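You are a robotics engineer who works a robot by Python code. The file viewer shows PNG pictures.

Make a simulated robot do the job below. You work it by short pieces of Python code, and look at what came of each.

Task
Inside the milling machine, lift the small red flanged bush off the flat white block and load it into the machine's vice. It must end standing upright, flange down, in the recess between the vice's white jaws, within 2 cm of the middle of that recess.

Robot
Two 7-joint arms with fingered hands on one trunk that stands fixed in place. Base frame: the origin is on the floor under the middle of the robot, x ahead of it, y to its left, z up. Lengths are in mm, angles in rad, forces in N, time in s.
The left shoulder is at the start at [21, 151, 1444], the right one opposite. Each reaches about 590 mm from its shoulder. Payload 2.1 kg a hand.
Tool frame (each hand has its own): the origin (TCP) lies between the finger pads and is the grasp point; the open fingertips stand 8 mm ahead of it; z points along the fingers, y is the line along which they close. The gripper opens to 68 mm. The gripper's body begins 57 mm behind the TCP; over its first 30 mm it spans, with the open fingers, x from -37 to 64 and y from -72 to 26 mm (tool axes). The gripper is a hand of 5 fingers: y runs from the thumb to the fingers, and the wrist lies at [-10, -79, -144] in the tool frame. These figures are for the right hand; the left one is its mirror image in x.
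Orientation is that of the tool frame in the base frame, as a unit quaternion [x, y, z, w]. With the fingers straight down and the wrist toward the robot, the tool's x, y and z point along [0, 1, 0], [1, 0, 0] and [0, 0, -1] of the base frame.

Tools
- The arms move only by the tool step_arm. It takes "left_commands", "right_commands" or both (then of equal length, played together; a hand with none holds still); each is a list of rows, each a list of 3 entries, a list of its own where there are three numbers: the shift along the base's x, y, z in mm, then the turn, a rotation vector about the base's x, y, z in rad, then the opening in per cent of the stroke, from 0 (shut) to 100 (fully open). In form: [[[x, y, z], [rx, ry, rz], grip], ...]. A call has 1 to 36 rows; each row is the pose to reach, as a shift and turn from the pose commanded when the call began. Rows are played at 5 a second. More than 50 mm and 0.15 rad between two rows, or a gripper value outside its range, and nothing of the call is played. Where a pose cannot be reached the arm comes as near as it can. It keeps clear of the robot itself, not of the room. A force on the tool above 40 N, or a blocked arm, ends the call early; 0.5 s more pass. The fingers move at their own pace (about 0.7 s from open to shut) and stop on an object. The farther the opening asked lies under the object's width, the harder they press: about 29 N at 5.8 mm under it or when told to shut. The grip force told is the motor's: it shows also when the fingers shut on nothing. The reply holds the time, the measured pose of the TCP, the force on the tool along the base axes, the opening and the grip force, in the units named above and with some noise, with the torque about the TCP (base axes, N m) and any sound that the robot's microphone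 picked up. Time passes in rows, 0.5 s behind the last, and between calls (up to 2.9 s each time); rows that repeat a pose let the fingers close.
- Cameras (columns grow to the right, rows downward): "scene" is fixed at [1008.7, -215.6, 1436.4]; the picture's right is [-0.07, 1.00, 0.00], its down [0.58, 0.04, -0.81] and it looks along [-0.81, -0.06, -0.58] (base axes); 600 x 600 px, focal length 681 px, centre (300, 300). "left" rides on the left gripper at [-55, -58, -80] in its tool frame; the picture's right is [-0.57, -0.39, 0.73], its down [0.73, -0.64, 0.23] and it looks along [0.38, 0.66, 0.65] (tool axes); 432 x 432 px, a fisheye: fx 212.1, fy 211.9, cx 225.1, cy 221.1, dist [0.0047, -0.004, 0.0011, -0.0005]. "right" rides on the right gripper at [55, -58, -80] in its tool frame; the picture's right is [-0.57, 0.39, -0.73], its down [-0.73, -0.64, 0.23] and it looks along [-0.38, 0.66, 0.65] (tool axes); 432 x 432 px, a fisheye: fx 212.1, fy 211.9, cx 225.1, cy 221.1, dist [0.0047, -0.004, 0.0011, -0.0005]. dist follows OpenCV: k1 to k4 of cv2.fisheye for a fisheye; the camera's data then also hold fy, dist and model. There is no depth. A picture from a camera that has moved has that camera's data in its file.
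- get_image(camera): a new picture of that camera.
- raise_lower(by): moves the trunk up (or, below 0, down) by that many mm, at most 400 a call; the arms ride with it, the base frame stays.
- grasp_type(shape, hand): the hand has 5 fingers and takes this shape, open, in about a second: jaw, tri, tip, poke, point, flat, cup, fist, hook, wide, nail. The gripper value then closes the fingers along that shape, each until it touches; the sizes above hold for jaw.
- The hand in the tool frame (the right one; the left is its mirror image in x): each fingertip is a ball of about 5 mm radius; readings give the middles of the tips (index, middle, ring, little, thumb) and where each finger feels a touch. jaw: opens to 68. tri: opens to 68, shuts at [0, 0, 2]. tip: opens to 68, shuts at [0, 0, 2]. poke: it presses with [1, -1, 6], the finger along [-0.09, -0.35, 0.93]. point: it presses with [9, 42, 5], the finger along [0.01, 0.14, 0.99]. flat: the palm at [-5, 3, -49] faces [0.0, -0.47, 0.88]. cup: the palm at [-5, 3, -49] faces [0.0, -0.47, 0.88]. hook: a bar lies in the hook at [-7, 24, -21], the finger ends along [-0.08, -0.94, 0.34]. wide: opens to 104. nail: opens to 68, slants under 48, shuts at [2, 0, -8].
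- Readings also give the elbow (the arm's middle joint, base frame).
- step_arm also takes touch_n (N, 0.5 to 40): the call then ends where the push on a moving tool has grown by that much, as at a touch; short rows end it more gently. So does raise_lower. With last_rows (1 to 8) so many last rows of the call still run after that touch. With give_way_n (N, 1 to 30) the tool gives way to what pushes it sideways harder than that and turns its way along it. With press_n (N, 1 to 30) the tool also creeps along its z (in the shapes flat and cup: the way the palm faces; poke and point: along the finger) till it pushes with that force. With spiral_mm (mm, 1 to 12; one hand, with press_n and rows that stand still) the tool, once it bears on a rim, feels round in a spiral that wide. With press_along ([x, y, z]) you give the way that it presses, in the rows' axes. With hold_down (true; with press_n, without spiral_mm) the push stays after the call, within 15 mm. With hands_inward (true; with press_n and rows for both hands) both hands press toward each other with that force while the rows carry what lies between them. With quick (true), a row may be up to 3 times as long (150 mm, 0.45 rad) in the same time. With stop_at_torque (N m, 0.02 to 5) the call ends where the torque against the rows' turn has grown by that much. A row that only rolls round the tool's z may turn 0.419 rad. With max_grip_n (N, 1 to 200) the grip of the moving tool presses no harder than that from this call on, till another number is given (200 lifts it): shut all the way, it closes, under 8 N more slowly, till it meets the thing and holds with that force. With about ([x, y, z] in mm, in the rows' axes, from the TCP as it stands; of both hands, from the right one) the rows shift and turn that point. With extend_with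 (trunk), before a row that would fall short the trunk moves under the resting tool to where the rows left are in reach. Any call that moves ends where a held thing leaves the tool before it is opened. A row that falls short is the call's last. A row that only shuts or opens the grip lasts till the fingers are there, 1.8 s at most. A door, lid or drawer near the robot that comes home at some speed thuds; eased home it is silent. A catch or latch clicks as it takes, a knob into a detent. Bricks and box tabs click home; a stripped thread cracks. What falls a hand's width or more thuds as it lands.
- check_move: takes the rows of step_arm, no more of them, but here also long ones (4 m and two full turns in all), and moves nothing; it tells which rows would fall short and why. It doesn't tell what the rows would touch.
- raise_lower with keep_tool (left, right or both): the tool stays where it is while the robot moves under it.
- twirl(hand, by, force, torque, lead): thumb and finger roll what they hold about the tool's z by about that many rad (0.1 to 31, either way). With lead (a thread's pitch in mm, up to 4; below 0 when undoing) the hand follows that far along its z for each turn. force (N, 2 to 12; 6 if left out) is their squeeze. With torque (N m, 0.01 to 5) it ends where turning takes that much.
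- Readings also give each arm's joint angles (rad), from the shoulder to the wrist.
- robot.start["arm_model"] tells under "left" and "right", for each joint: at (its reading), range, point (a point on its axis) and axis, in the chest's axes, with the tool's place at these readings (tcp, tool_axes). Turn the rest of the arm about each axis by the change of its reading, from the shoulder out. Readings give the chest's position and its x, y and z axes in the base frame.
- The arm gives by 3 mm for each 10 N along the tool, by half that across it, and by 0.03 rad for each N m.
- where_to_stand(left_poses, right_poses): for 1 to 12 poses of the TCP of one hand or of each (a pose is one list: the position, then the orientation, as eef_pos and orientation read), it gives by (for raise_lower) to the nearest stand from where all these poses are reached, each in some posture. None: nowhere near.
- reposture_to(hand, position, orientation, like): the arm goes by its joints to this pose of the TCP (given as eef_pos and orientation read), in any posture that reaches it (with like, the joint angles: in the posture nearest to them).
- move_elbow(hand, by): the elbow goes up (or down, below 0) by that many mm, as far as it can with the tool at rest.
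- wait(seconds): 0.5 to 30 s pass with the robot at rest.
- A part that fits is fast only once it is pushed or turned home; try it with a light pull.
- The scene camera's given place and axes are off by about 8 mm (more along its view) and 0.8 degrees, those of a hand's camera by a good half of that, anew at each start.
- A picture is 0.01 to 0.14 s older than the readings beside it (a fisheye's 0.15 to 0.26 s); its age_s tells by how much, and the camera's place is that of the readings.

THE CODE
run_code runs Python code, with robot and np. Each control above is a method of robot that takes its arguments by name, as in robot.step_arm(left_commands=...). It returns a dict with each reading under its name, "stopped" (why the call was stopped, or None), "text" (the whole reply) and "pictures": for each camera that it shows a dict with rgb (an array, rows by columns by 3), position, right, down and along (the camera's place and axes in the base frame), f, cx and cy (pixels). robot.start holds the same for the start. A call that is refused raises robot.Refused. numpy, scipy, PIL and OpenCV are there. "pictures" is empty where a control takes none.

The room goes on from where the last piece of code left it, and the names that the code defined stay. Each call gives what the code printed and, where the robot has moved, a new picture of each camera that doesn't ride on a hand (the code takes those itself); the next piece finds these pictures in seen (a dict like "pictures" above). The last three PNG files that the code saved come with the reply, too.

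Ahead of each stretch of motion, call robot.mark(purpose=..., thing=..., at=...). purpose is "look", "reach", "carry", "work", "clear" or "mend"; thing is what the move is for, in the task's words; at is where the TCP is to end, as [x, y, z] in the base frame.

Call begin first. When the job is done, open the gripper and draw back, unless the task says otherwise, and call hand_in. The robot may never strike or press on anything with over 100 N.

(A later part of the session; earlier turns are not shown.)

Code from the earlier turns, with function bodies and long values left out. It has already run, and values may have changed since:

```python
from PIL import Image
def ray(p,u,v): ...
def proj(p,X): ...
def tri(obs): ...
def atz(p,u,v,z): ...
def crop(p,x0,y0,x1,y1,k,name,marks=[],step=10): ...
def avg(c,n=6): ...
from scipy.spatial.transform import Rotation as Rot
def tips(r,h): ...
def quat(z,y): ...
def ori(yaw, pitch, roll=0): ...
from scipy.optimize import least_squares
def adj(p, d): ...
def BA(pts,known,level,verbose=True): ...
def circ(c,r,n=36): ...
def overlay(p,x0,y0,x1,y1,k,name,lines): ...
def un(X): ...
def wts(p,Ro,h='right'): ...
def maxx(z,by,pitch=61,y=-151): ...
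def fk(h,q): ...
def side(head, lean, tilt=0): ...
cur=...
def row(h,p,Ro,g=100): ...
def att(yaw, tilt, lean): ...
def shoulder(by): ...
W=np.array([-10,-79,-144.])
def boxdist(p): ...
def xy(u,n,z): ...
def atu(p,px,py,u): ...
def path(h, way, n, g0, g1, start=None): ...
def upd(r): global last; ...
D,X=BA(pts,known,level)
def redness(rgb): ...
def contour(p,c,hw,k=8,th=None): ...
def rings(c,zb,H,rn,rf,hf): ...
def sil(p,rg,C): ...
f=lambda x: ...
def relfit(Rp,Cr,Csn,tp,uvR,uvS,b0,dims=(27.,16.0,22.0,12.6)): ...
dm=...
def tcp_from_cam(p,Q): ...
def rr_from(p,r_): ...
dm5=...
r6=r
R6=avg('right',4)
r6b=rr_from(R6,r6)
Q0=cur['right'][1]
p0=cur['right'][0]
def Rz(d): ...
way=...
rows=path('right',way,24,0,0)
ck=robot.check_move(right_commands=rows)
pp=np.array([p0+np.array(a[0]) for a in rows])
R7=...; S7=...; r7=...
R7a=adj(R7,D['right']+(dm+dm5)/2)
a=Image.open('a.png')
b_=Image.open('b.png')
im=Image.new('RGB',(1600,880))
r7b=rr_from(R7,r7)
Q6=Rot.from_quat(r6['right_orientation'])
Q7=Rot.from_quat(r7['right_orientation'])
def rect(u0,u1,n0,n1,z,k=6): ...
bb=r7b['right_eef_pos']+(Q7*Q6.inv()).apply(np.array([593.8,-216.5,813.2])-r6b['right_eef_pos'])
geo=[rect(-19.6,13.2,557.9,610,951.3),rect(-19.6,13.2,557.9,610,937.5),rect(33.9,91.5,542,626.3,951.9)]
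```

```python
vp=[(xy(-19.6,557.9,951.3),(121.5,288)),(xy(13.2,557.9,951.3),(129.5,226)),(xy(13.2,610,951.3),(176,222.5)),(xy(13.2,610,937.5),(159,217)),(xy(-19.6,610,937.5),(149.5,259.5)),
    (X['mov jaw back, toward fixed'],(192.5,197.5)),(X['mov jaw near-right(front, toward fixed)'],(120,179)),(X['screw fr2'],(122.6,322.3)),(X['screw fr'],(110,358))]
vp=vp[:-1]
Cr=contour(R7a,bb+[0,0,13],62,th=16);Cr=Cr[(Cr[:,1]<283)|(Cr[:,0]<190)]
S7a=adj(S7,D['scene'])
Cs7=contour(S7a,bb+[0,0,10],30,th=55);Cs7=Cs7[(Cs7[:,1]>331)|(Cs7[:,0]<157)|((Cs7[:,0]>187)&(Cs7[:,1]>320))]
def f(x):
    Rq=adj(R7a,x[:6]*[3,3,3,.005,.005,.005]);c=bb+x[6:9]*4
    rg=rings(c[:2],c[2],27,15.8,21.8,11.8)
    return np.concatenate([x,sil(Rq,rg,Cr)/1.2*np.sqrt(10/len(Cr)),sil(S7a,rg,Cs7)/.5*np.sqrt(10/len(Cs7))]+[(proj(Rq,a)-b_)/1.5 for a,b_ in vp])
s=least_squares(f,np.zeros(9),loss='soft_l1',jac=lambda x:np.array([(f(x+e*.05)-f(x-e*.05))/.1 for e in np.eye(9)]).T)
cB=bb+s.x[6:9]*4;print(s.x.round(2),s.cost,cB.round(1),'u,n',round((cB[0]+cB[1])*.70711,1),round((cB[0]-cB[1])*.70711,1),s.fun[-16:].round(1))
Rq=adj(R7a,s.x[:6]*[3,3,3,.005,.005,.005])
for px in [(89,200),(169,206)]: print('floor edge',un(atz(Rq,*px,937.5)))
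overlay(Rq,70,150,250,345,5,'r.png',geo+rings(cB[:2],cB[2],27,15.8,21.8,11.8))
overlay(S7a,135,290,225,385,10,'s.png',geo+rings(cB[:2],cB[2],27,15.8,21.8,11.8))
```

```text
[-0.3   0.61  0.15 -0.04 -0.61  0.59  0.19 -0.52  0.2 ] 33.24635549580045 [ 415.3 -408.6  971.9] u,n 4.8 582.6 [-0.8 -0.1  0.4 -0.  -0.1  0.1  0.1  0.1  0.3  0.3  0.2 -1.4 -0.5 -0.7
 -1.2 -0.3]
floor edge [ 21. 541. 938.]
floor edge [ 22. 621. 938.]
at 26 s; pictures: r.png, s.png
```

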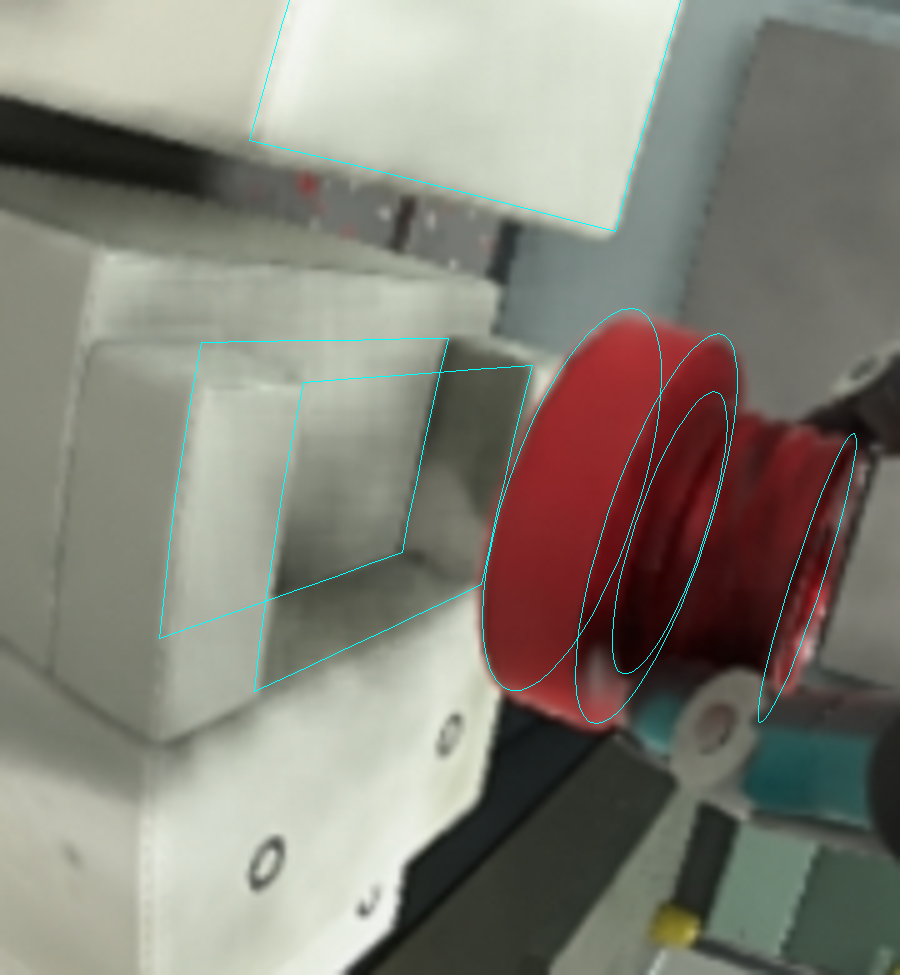

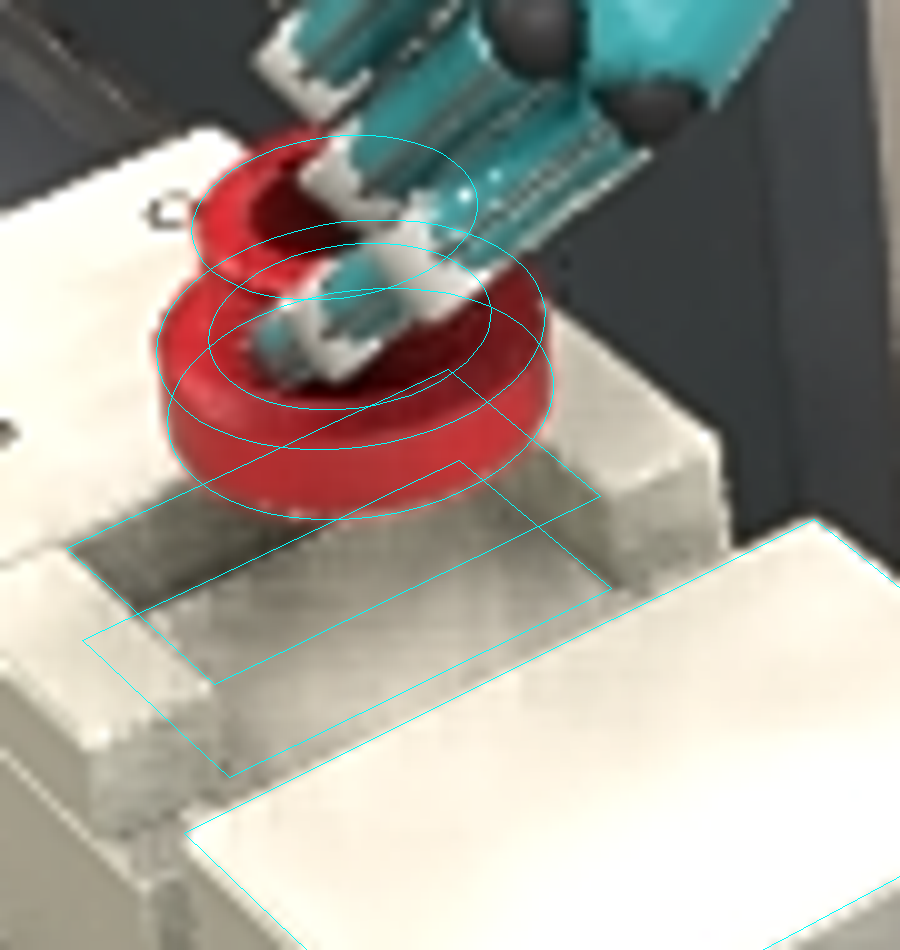

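```python
robot.mark(purpose='carry',thing='small red flanged bush into the recess of the vice',at=[418,-405,960])
zs=[-5,-10,-15,-20,-25,-29,-32,-34,-35.5,-37,-38.5]
rows=[[[2.0*min(1,(i+1)/3),0.2*min(1,(i+1)/3),z],[0,0,0],0] for i,z in enumerate(zs)]
r=robot.step_arm(right_commands=rows,touch_n=2.5);upd(r);print(r['text']);r8=r
R8=avg('right',4);R8['name']='right'
S8=avg('scene',3);S8['name']='scene'
print(rr_from(R8,r8)['right_eef_pos'].round(1))
crop(R8,110,160,290,345,5,'r.png')
tg=xy(6.3,583.9,937.5)
overlay(adj(S8,D['scene']),135,300,225,385,10,'s.png',geo[:1]+rings(tg[:2],tg[2],27,15.8,21.8,11.8))
```

```text
time: 28.0
left_eef_pos: [204.2, -29.1, 657.9]
left_orientation: [0.706, 0.707, -0.022, -0.022]
left_contact_force: [-0.1, 0.2, -1.1]
left_wrist_torque: [0.0, 0.0, 0.01]
left_opening: 67.6
left_finger_force: 0.0
left_shape: jaw
left_fingertips: [[-3.9, 38.0, 2.1], [7.1, 38.9, 3.6], [18.6, 40.1, -0.2], [28.3, 36.7, -12.7], [-0.1, -39.2, 1.6]]
left_joint angles: [0.222, 0.073, -1.222, 2.347, -0.559, -2.0, 0.918]
left_elbow: [77.0, 141.7, 694.0]
right_eef_pos: [417.7, -405.7, 957.4]
right_orientation: [0.685, 0.633, -0.238, 0.269]
right_contact_force: [0.4, -0.5, -0.2]
right_wrist_torque: [-0.01, 0.04, 0.04]
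right_opening: 23.9
right_finger_force: 10.0
right_shape: tip
right_fingertips: [[-0.7, 16.3, 2.6], [-6.0, -1.3, -37.5], [-16.1, -2.6, -42.9], [-24.0, -3.6, -45.8], [-1.6, -18.8, 2.3]]
right_touch: [[-1.5, 14.7, 2.0], -, -, -, [-0.6, -17.1, 2.5]]
right_joint angles: [1.545, 0.862, -0.304, 1.449, 0.3, -1.785, -0.48]
right_elbow: [213.5, -310.9, 903.0]
right joints allow a turn about the tool's z of: [2.094, -0.873]
trunk travel left (down, up): [-153.0, 751.0]
chest position: [49.6, -1.4, 915.7]
chest axes: [[0.9789, 0.0004, -0.2043], [0.0, 1.0, 0.0019], [0.2043, -0.0019, 0.9789]]
[ 418.2 -406.7  956. ]
at 28 s; pictures: scene, r.png, s.png
```

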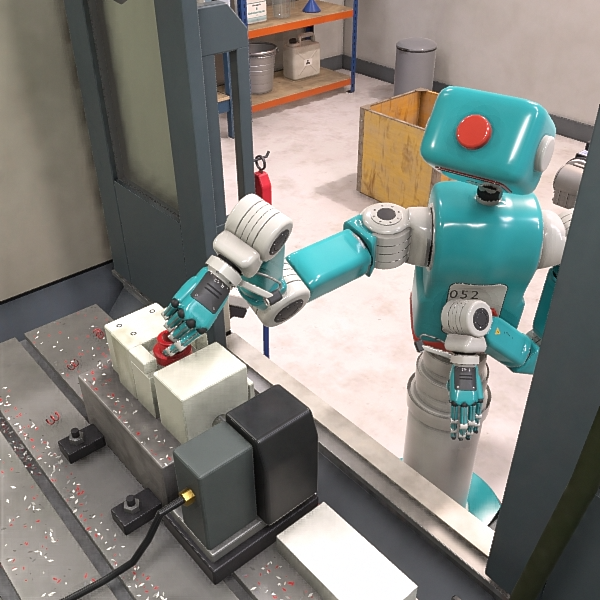

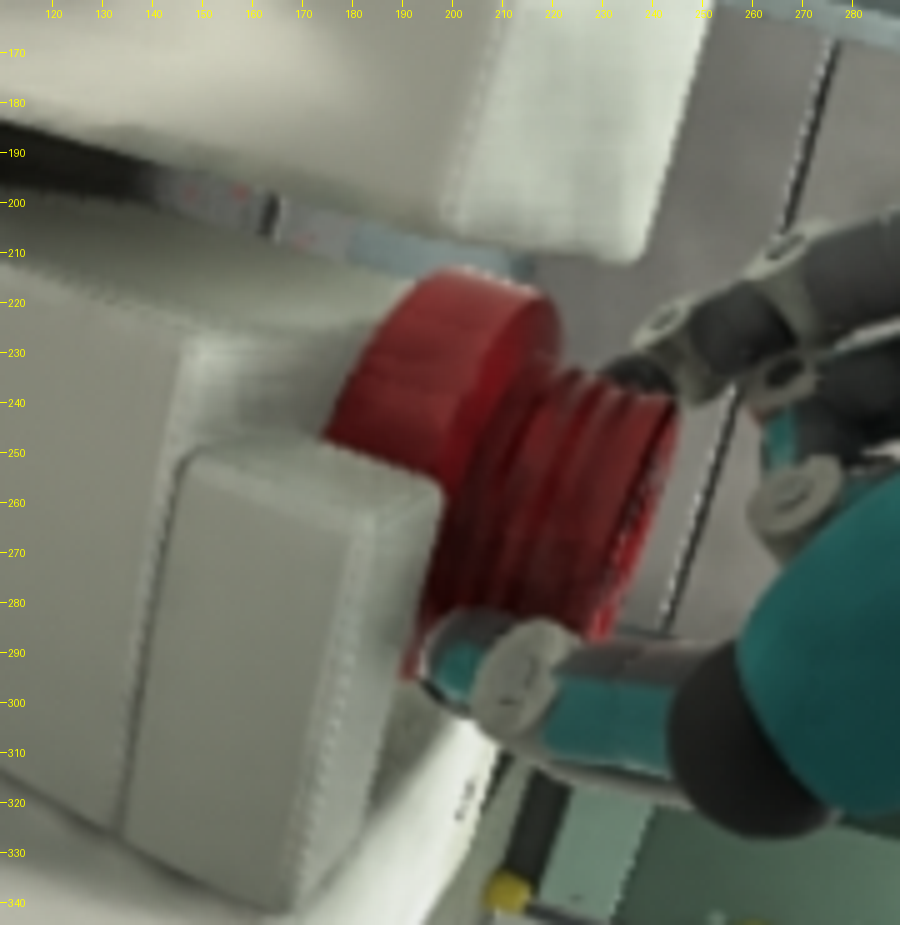

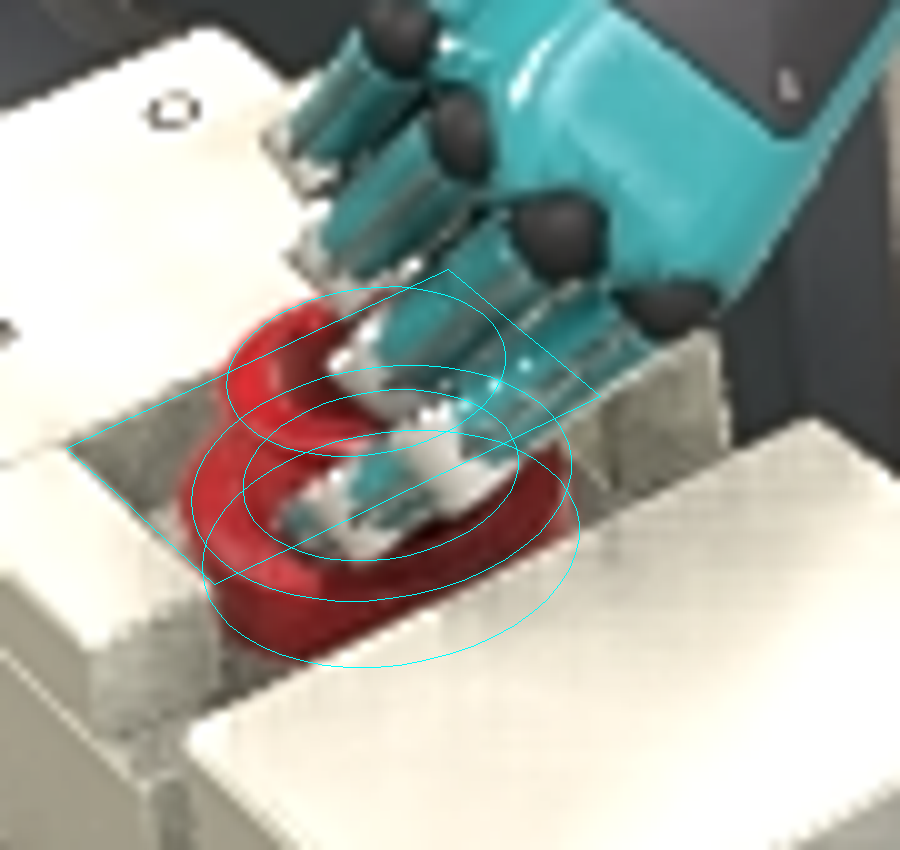

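```python
p0,Q0=cur['right']
pitchup=Rot.from_rotvec(np.radians(14)*np.array([np.sin(np.radians(-36)),-np.cos(np.radians(-36)),0]))
END=np.array([335,-290,1030.])
rel=[[[0,0,0.5],[0,0,0],60],[[0,0,1],[0,0,0],60],[[0,0,2],[0,0,0],60],[[0,0,7],[0,0,0],60],[[0,0,15],[0,0,0],62]]
back=path('right',[(p0+[-8,12,42],Q0),(END,pitchup*Q0)],9,62,100,start=(p0+[0,0,15],Q0))
rows=rel+back
ck=robot.check_move(right_commands=rows);print(ck['text'])
if ck['text'].startswith('every row'):
    robot.mark(purpose='clear',thing='small red flanged bush',at=END.tolist())
    r=robot.step_arm(right_commands=rows);upd(r);print(r['text']);r9=r
    R9=avg('right',4);R9['name']='right'
    S9=avg('scene',4);S9['name']='scene'
    Image.fromarray(R9['rgb']).resize((864,864),Image.BICUBIC).save('r.png')
    crop(S9,95,285,265,420,6,'s.png')
```

```text
max step 25.1 0.046
every row is in reach
right fingertips at the last pose, as now bent (base frame): [[352.0, -294.0, 1034.0], [328.0, -265.0, 1058.0], [323.0, -268.0, 1068.0], [320.0, -271.0, 1076.0], [317.0, -292.0, 1025.0]]
time: 31.9
left_eef_pos: [204.4, -29.1, 658.0]
left_orientation: [0.707, 0.707, -0.022, -0.022]
left_contact_force: [0.1, -1.1, 0.3]
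left_wrist_torque: [-0.02, 0.01, -0.03]
left_opening: 67.6
left_finger_force: 0.0
left_shape: jaw
left_fingertips: [[-3.9, 38.0, 2.1], [7.1, 38.9, 3.6], [18.6, 40.1, -0.2], [28.3, 36.7, -12.7], [-0.1, -39.2, 1.6]]
left_joint angles: [0.23, 0.063, -1.223, 2.358, -0.564, -2.021, 0.906]
left_elbow: [79.7, 139.9, 687.5]
right_eef_pos: [336.6, -290.5, 1029.5]
right_orientation: [0.684, 0.586, -0.215, 0.379]
right_contact_force: [-0.1, 0.0, 0.0]
right_wrist_torque: [0.0, 0.01, -0.02]
right_opening: 63.0
right_finger_force: 0.0
right_shape: tip
right_fingertips: [[-0.5, 36.5, 1.6], [-6.0, -3.1, -30.9], [-16.0, -5.4, -36.7], [-24.6, -6.7, -41.2], [-0.6, -38.7, 1.2]]
right_joint angles: [2.543, 1.091, -1.445, 2.058, 0.92, -2.03, 0.281]
right_elbow: [153.6, -334.2, 997.8]
right joints allow a turn about the tool's z of: [0.524, -1.92]
trunk travel left (down, up): [-153.0, 751.0]
chest position: [47.8, -1.6, 911.4]
chest axes: [[0.9784, 0.0003, -0.2069], [0.0, 1.0, 0.0016], [0.2069, -0.0015, 0.9784]]
at 32 s; pictures: scene, r.png, s.png
```

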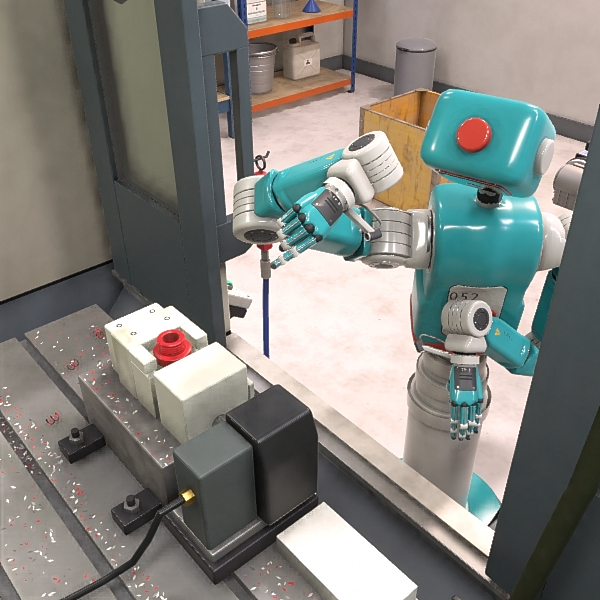

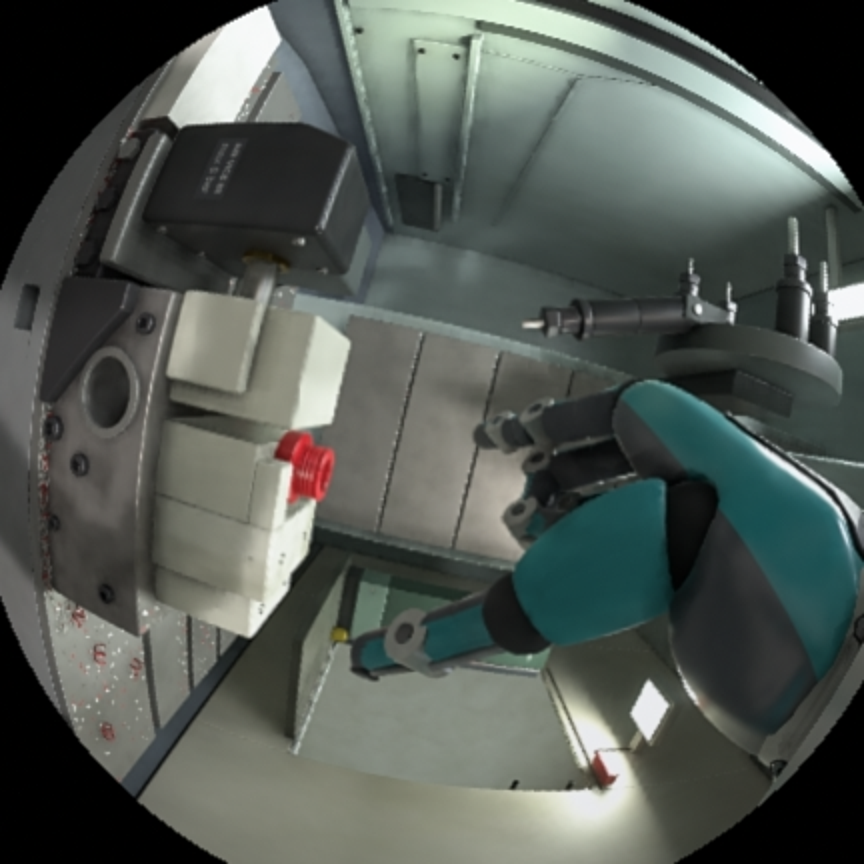

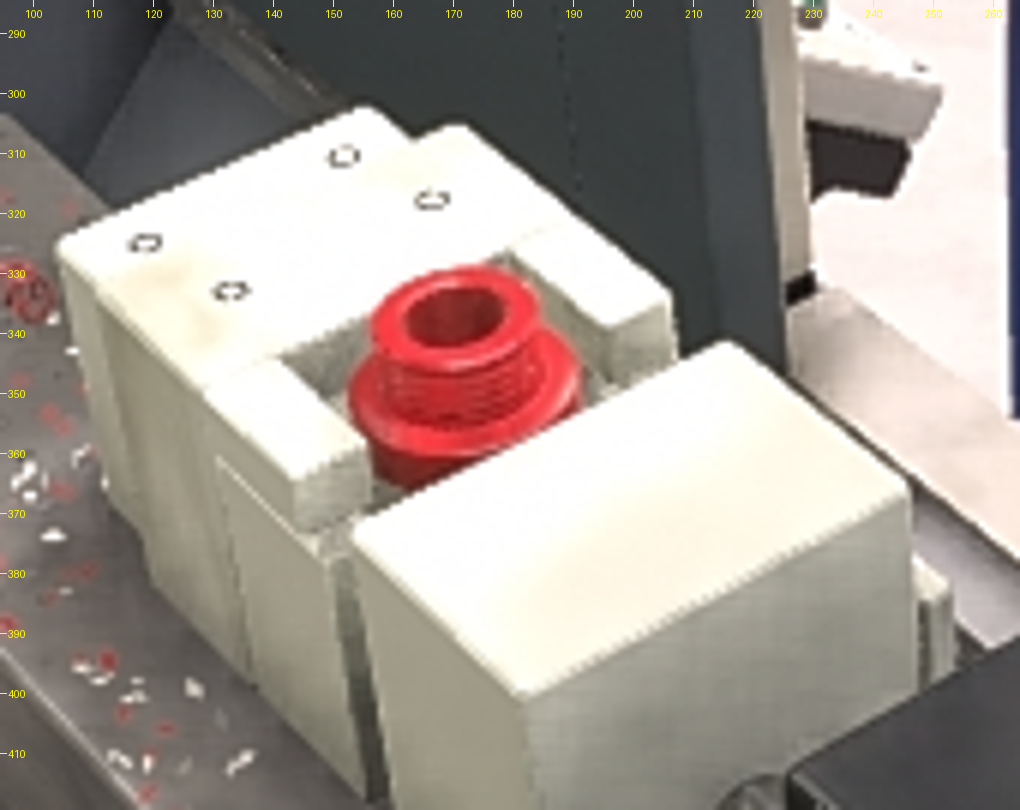

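```python
R9a=adj(R9,D['right']+(dm+dm5)/2);S9a=adj(S9,D['scene'])
top=atz(S9a,170.3,337,964.5);print('top centre',top,'u,n',round((top[0]+top[1])*.70711,1),round((top[0]-top[1])*.70711,1),'| recess: u -19.6..13.2 (walls), ..21.5 (floor), ..33.9 (other jaw); n 557.9..610')
overlay(S9a,135,310,215,385,11,'s.png',geo[:1]+rings(top[:2],937.5,27,15.8,21.8,11.8))
overlay(R9a,115,195,185,275,11,'r.png',geo[:1]+rings(top[:2],937.5,27,15.8,21.8,11.8))
```

```text
top centre [ 418.3 -409.2  964.5] u,n 6.4 585.1 | recess: u -19.6..13.2 (walls), ..21.5 (floor), ..33.9 (other jaw); n 557.9..610
at 32 s; pictures: s.png, r.png
```

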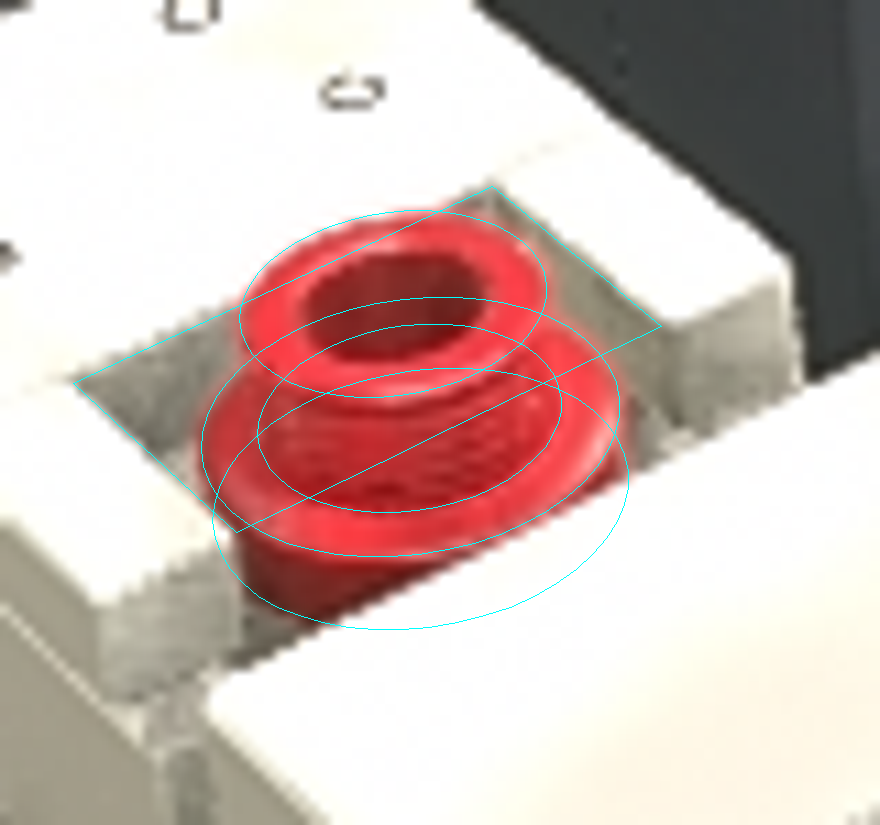

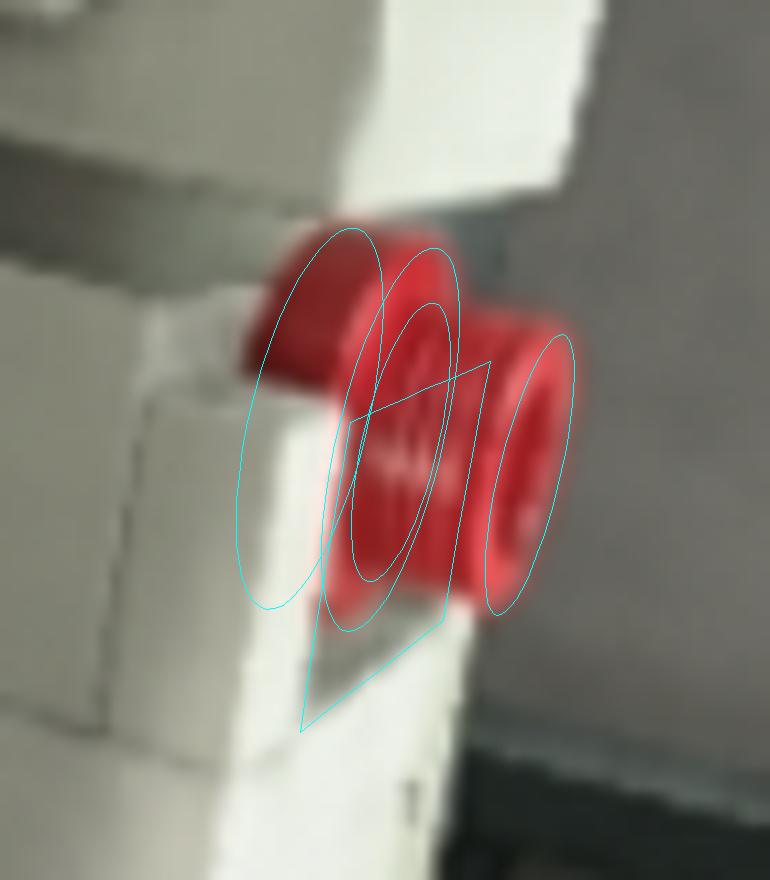

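Request:
hand_in()

```text
Handed in.
```

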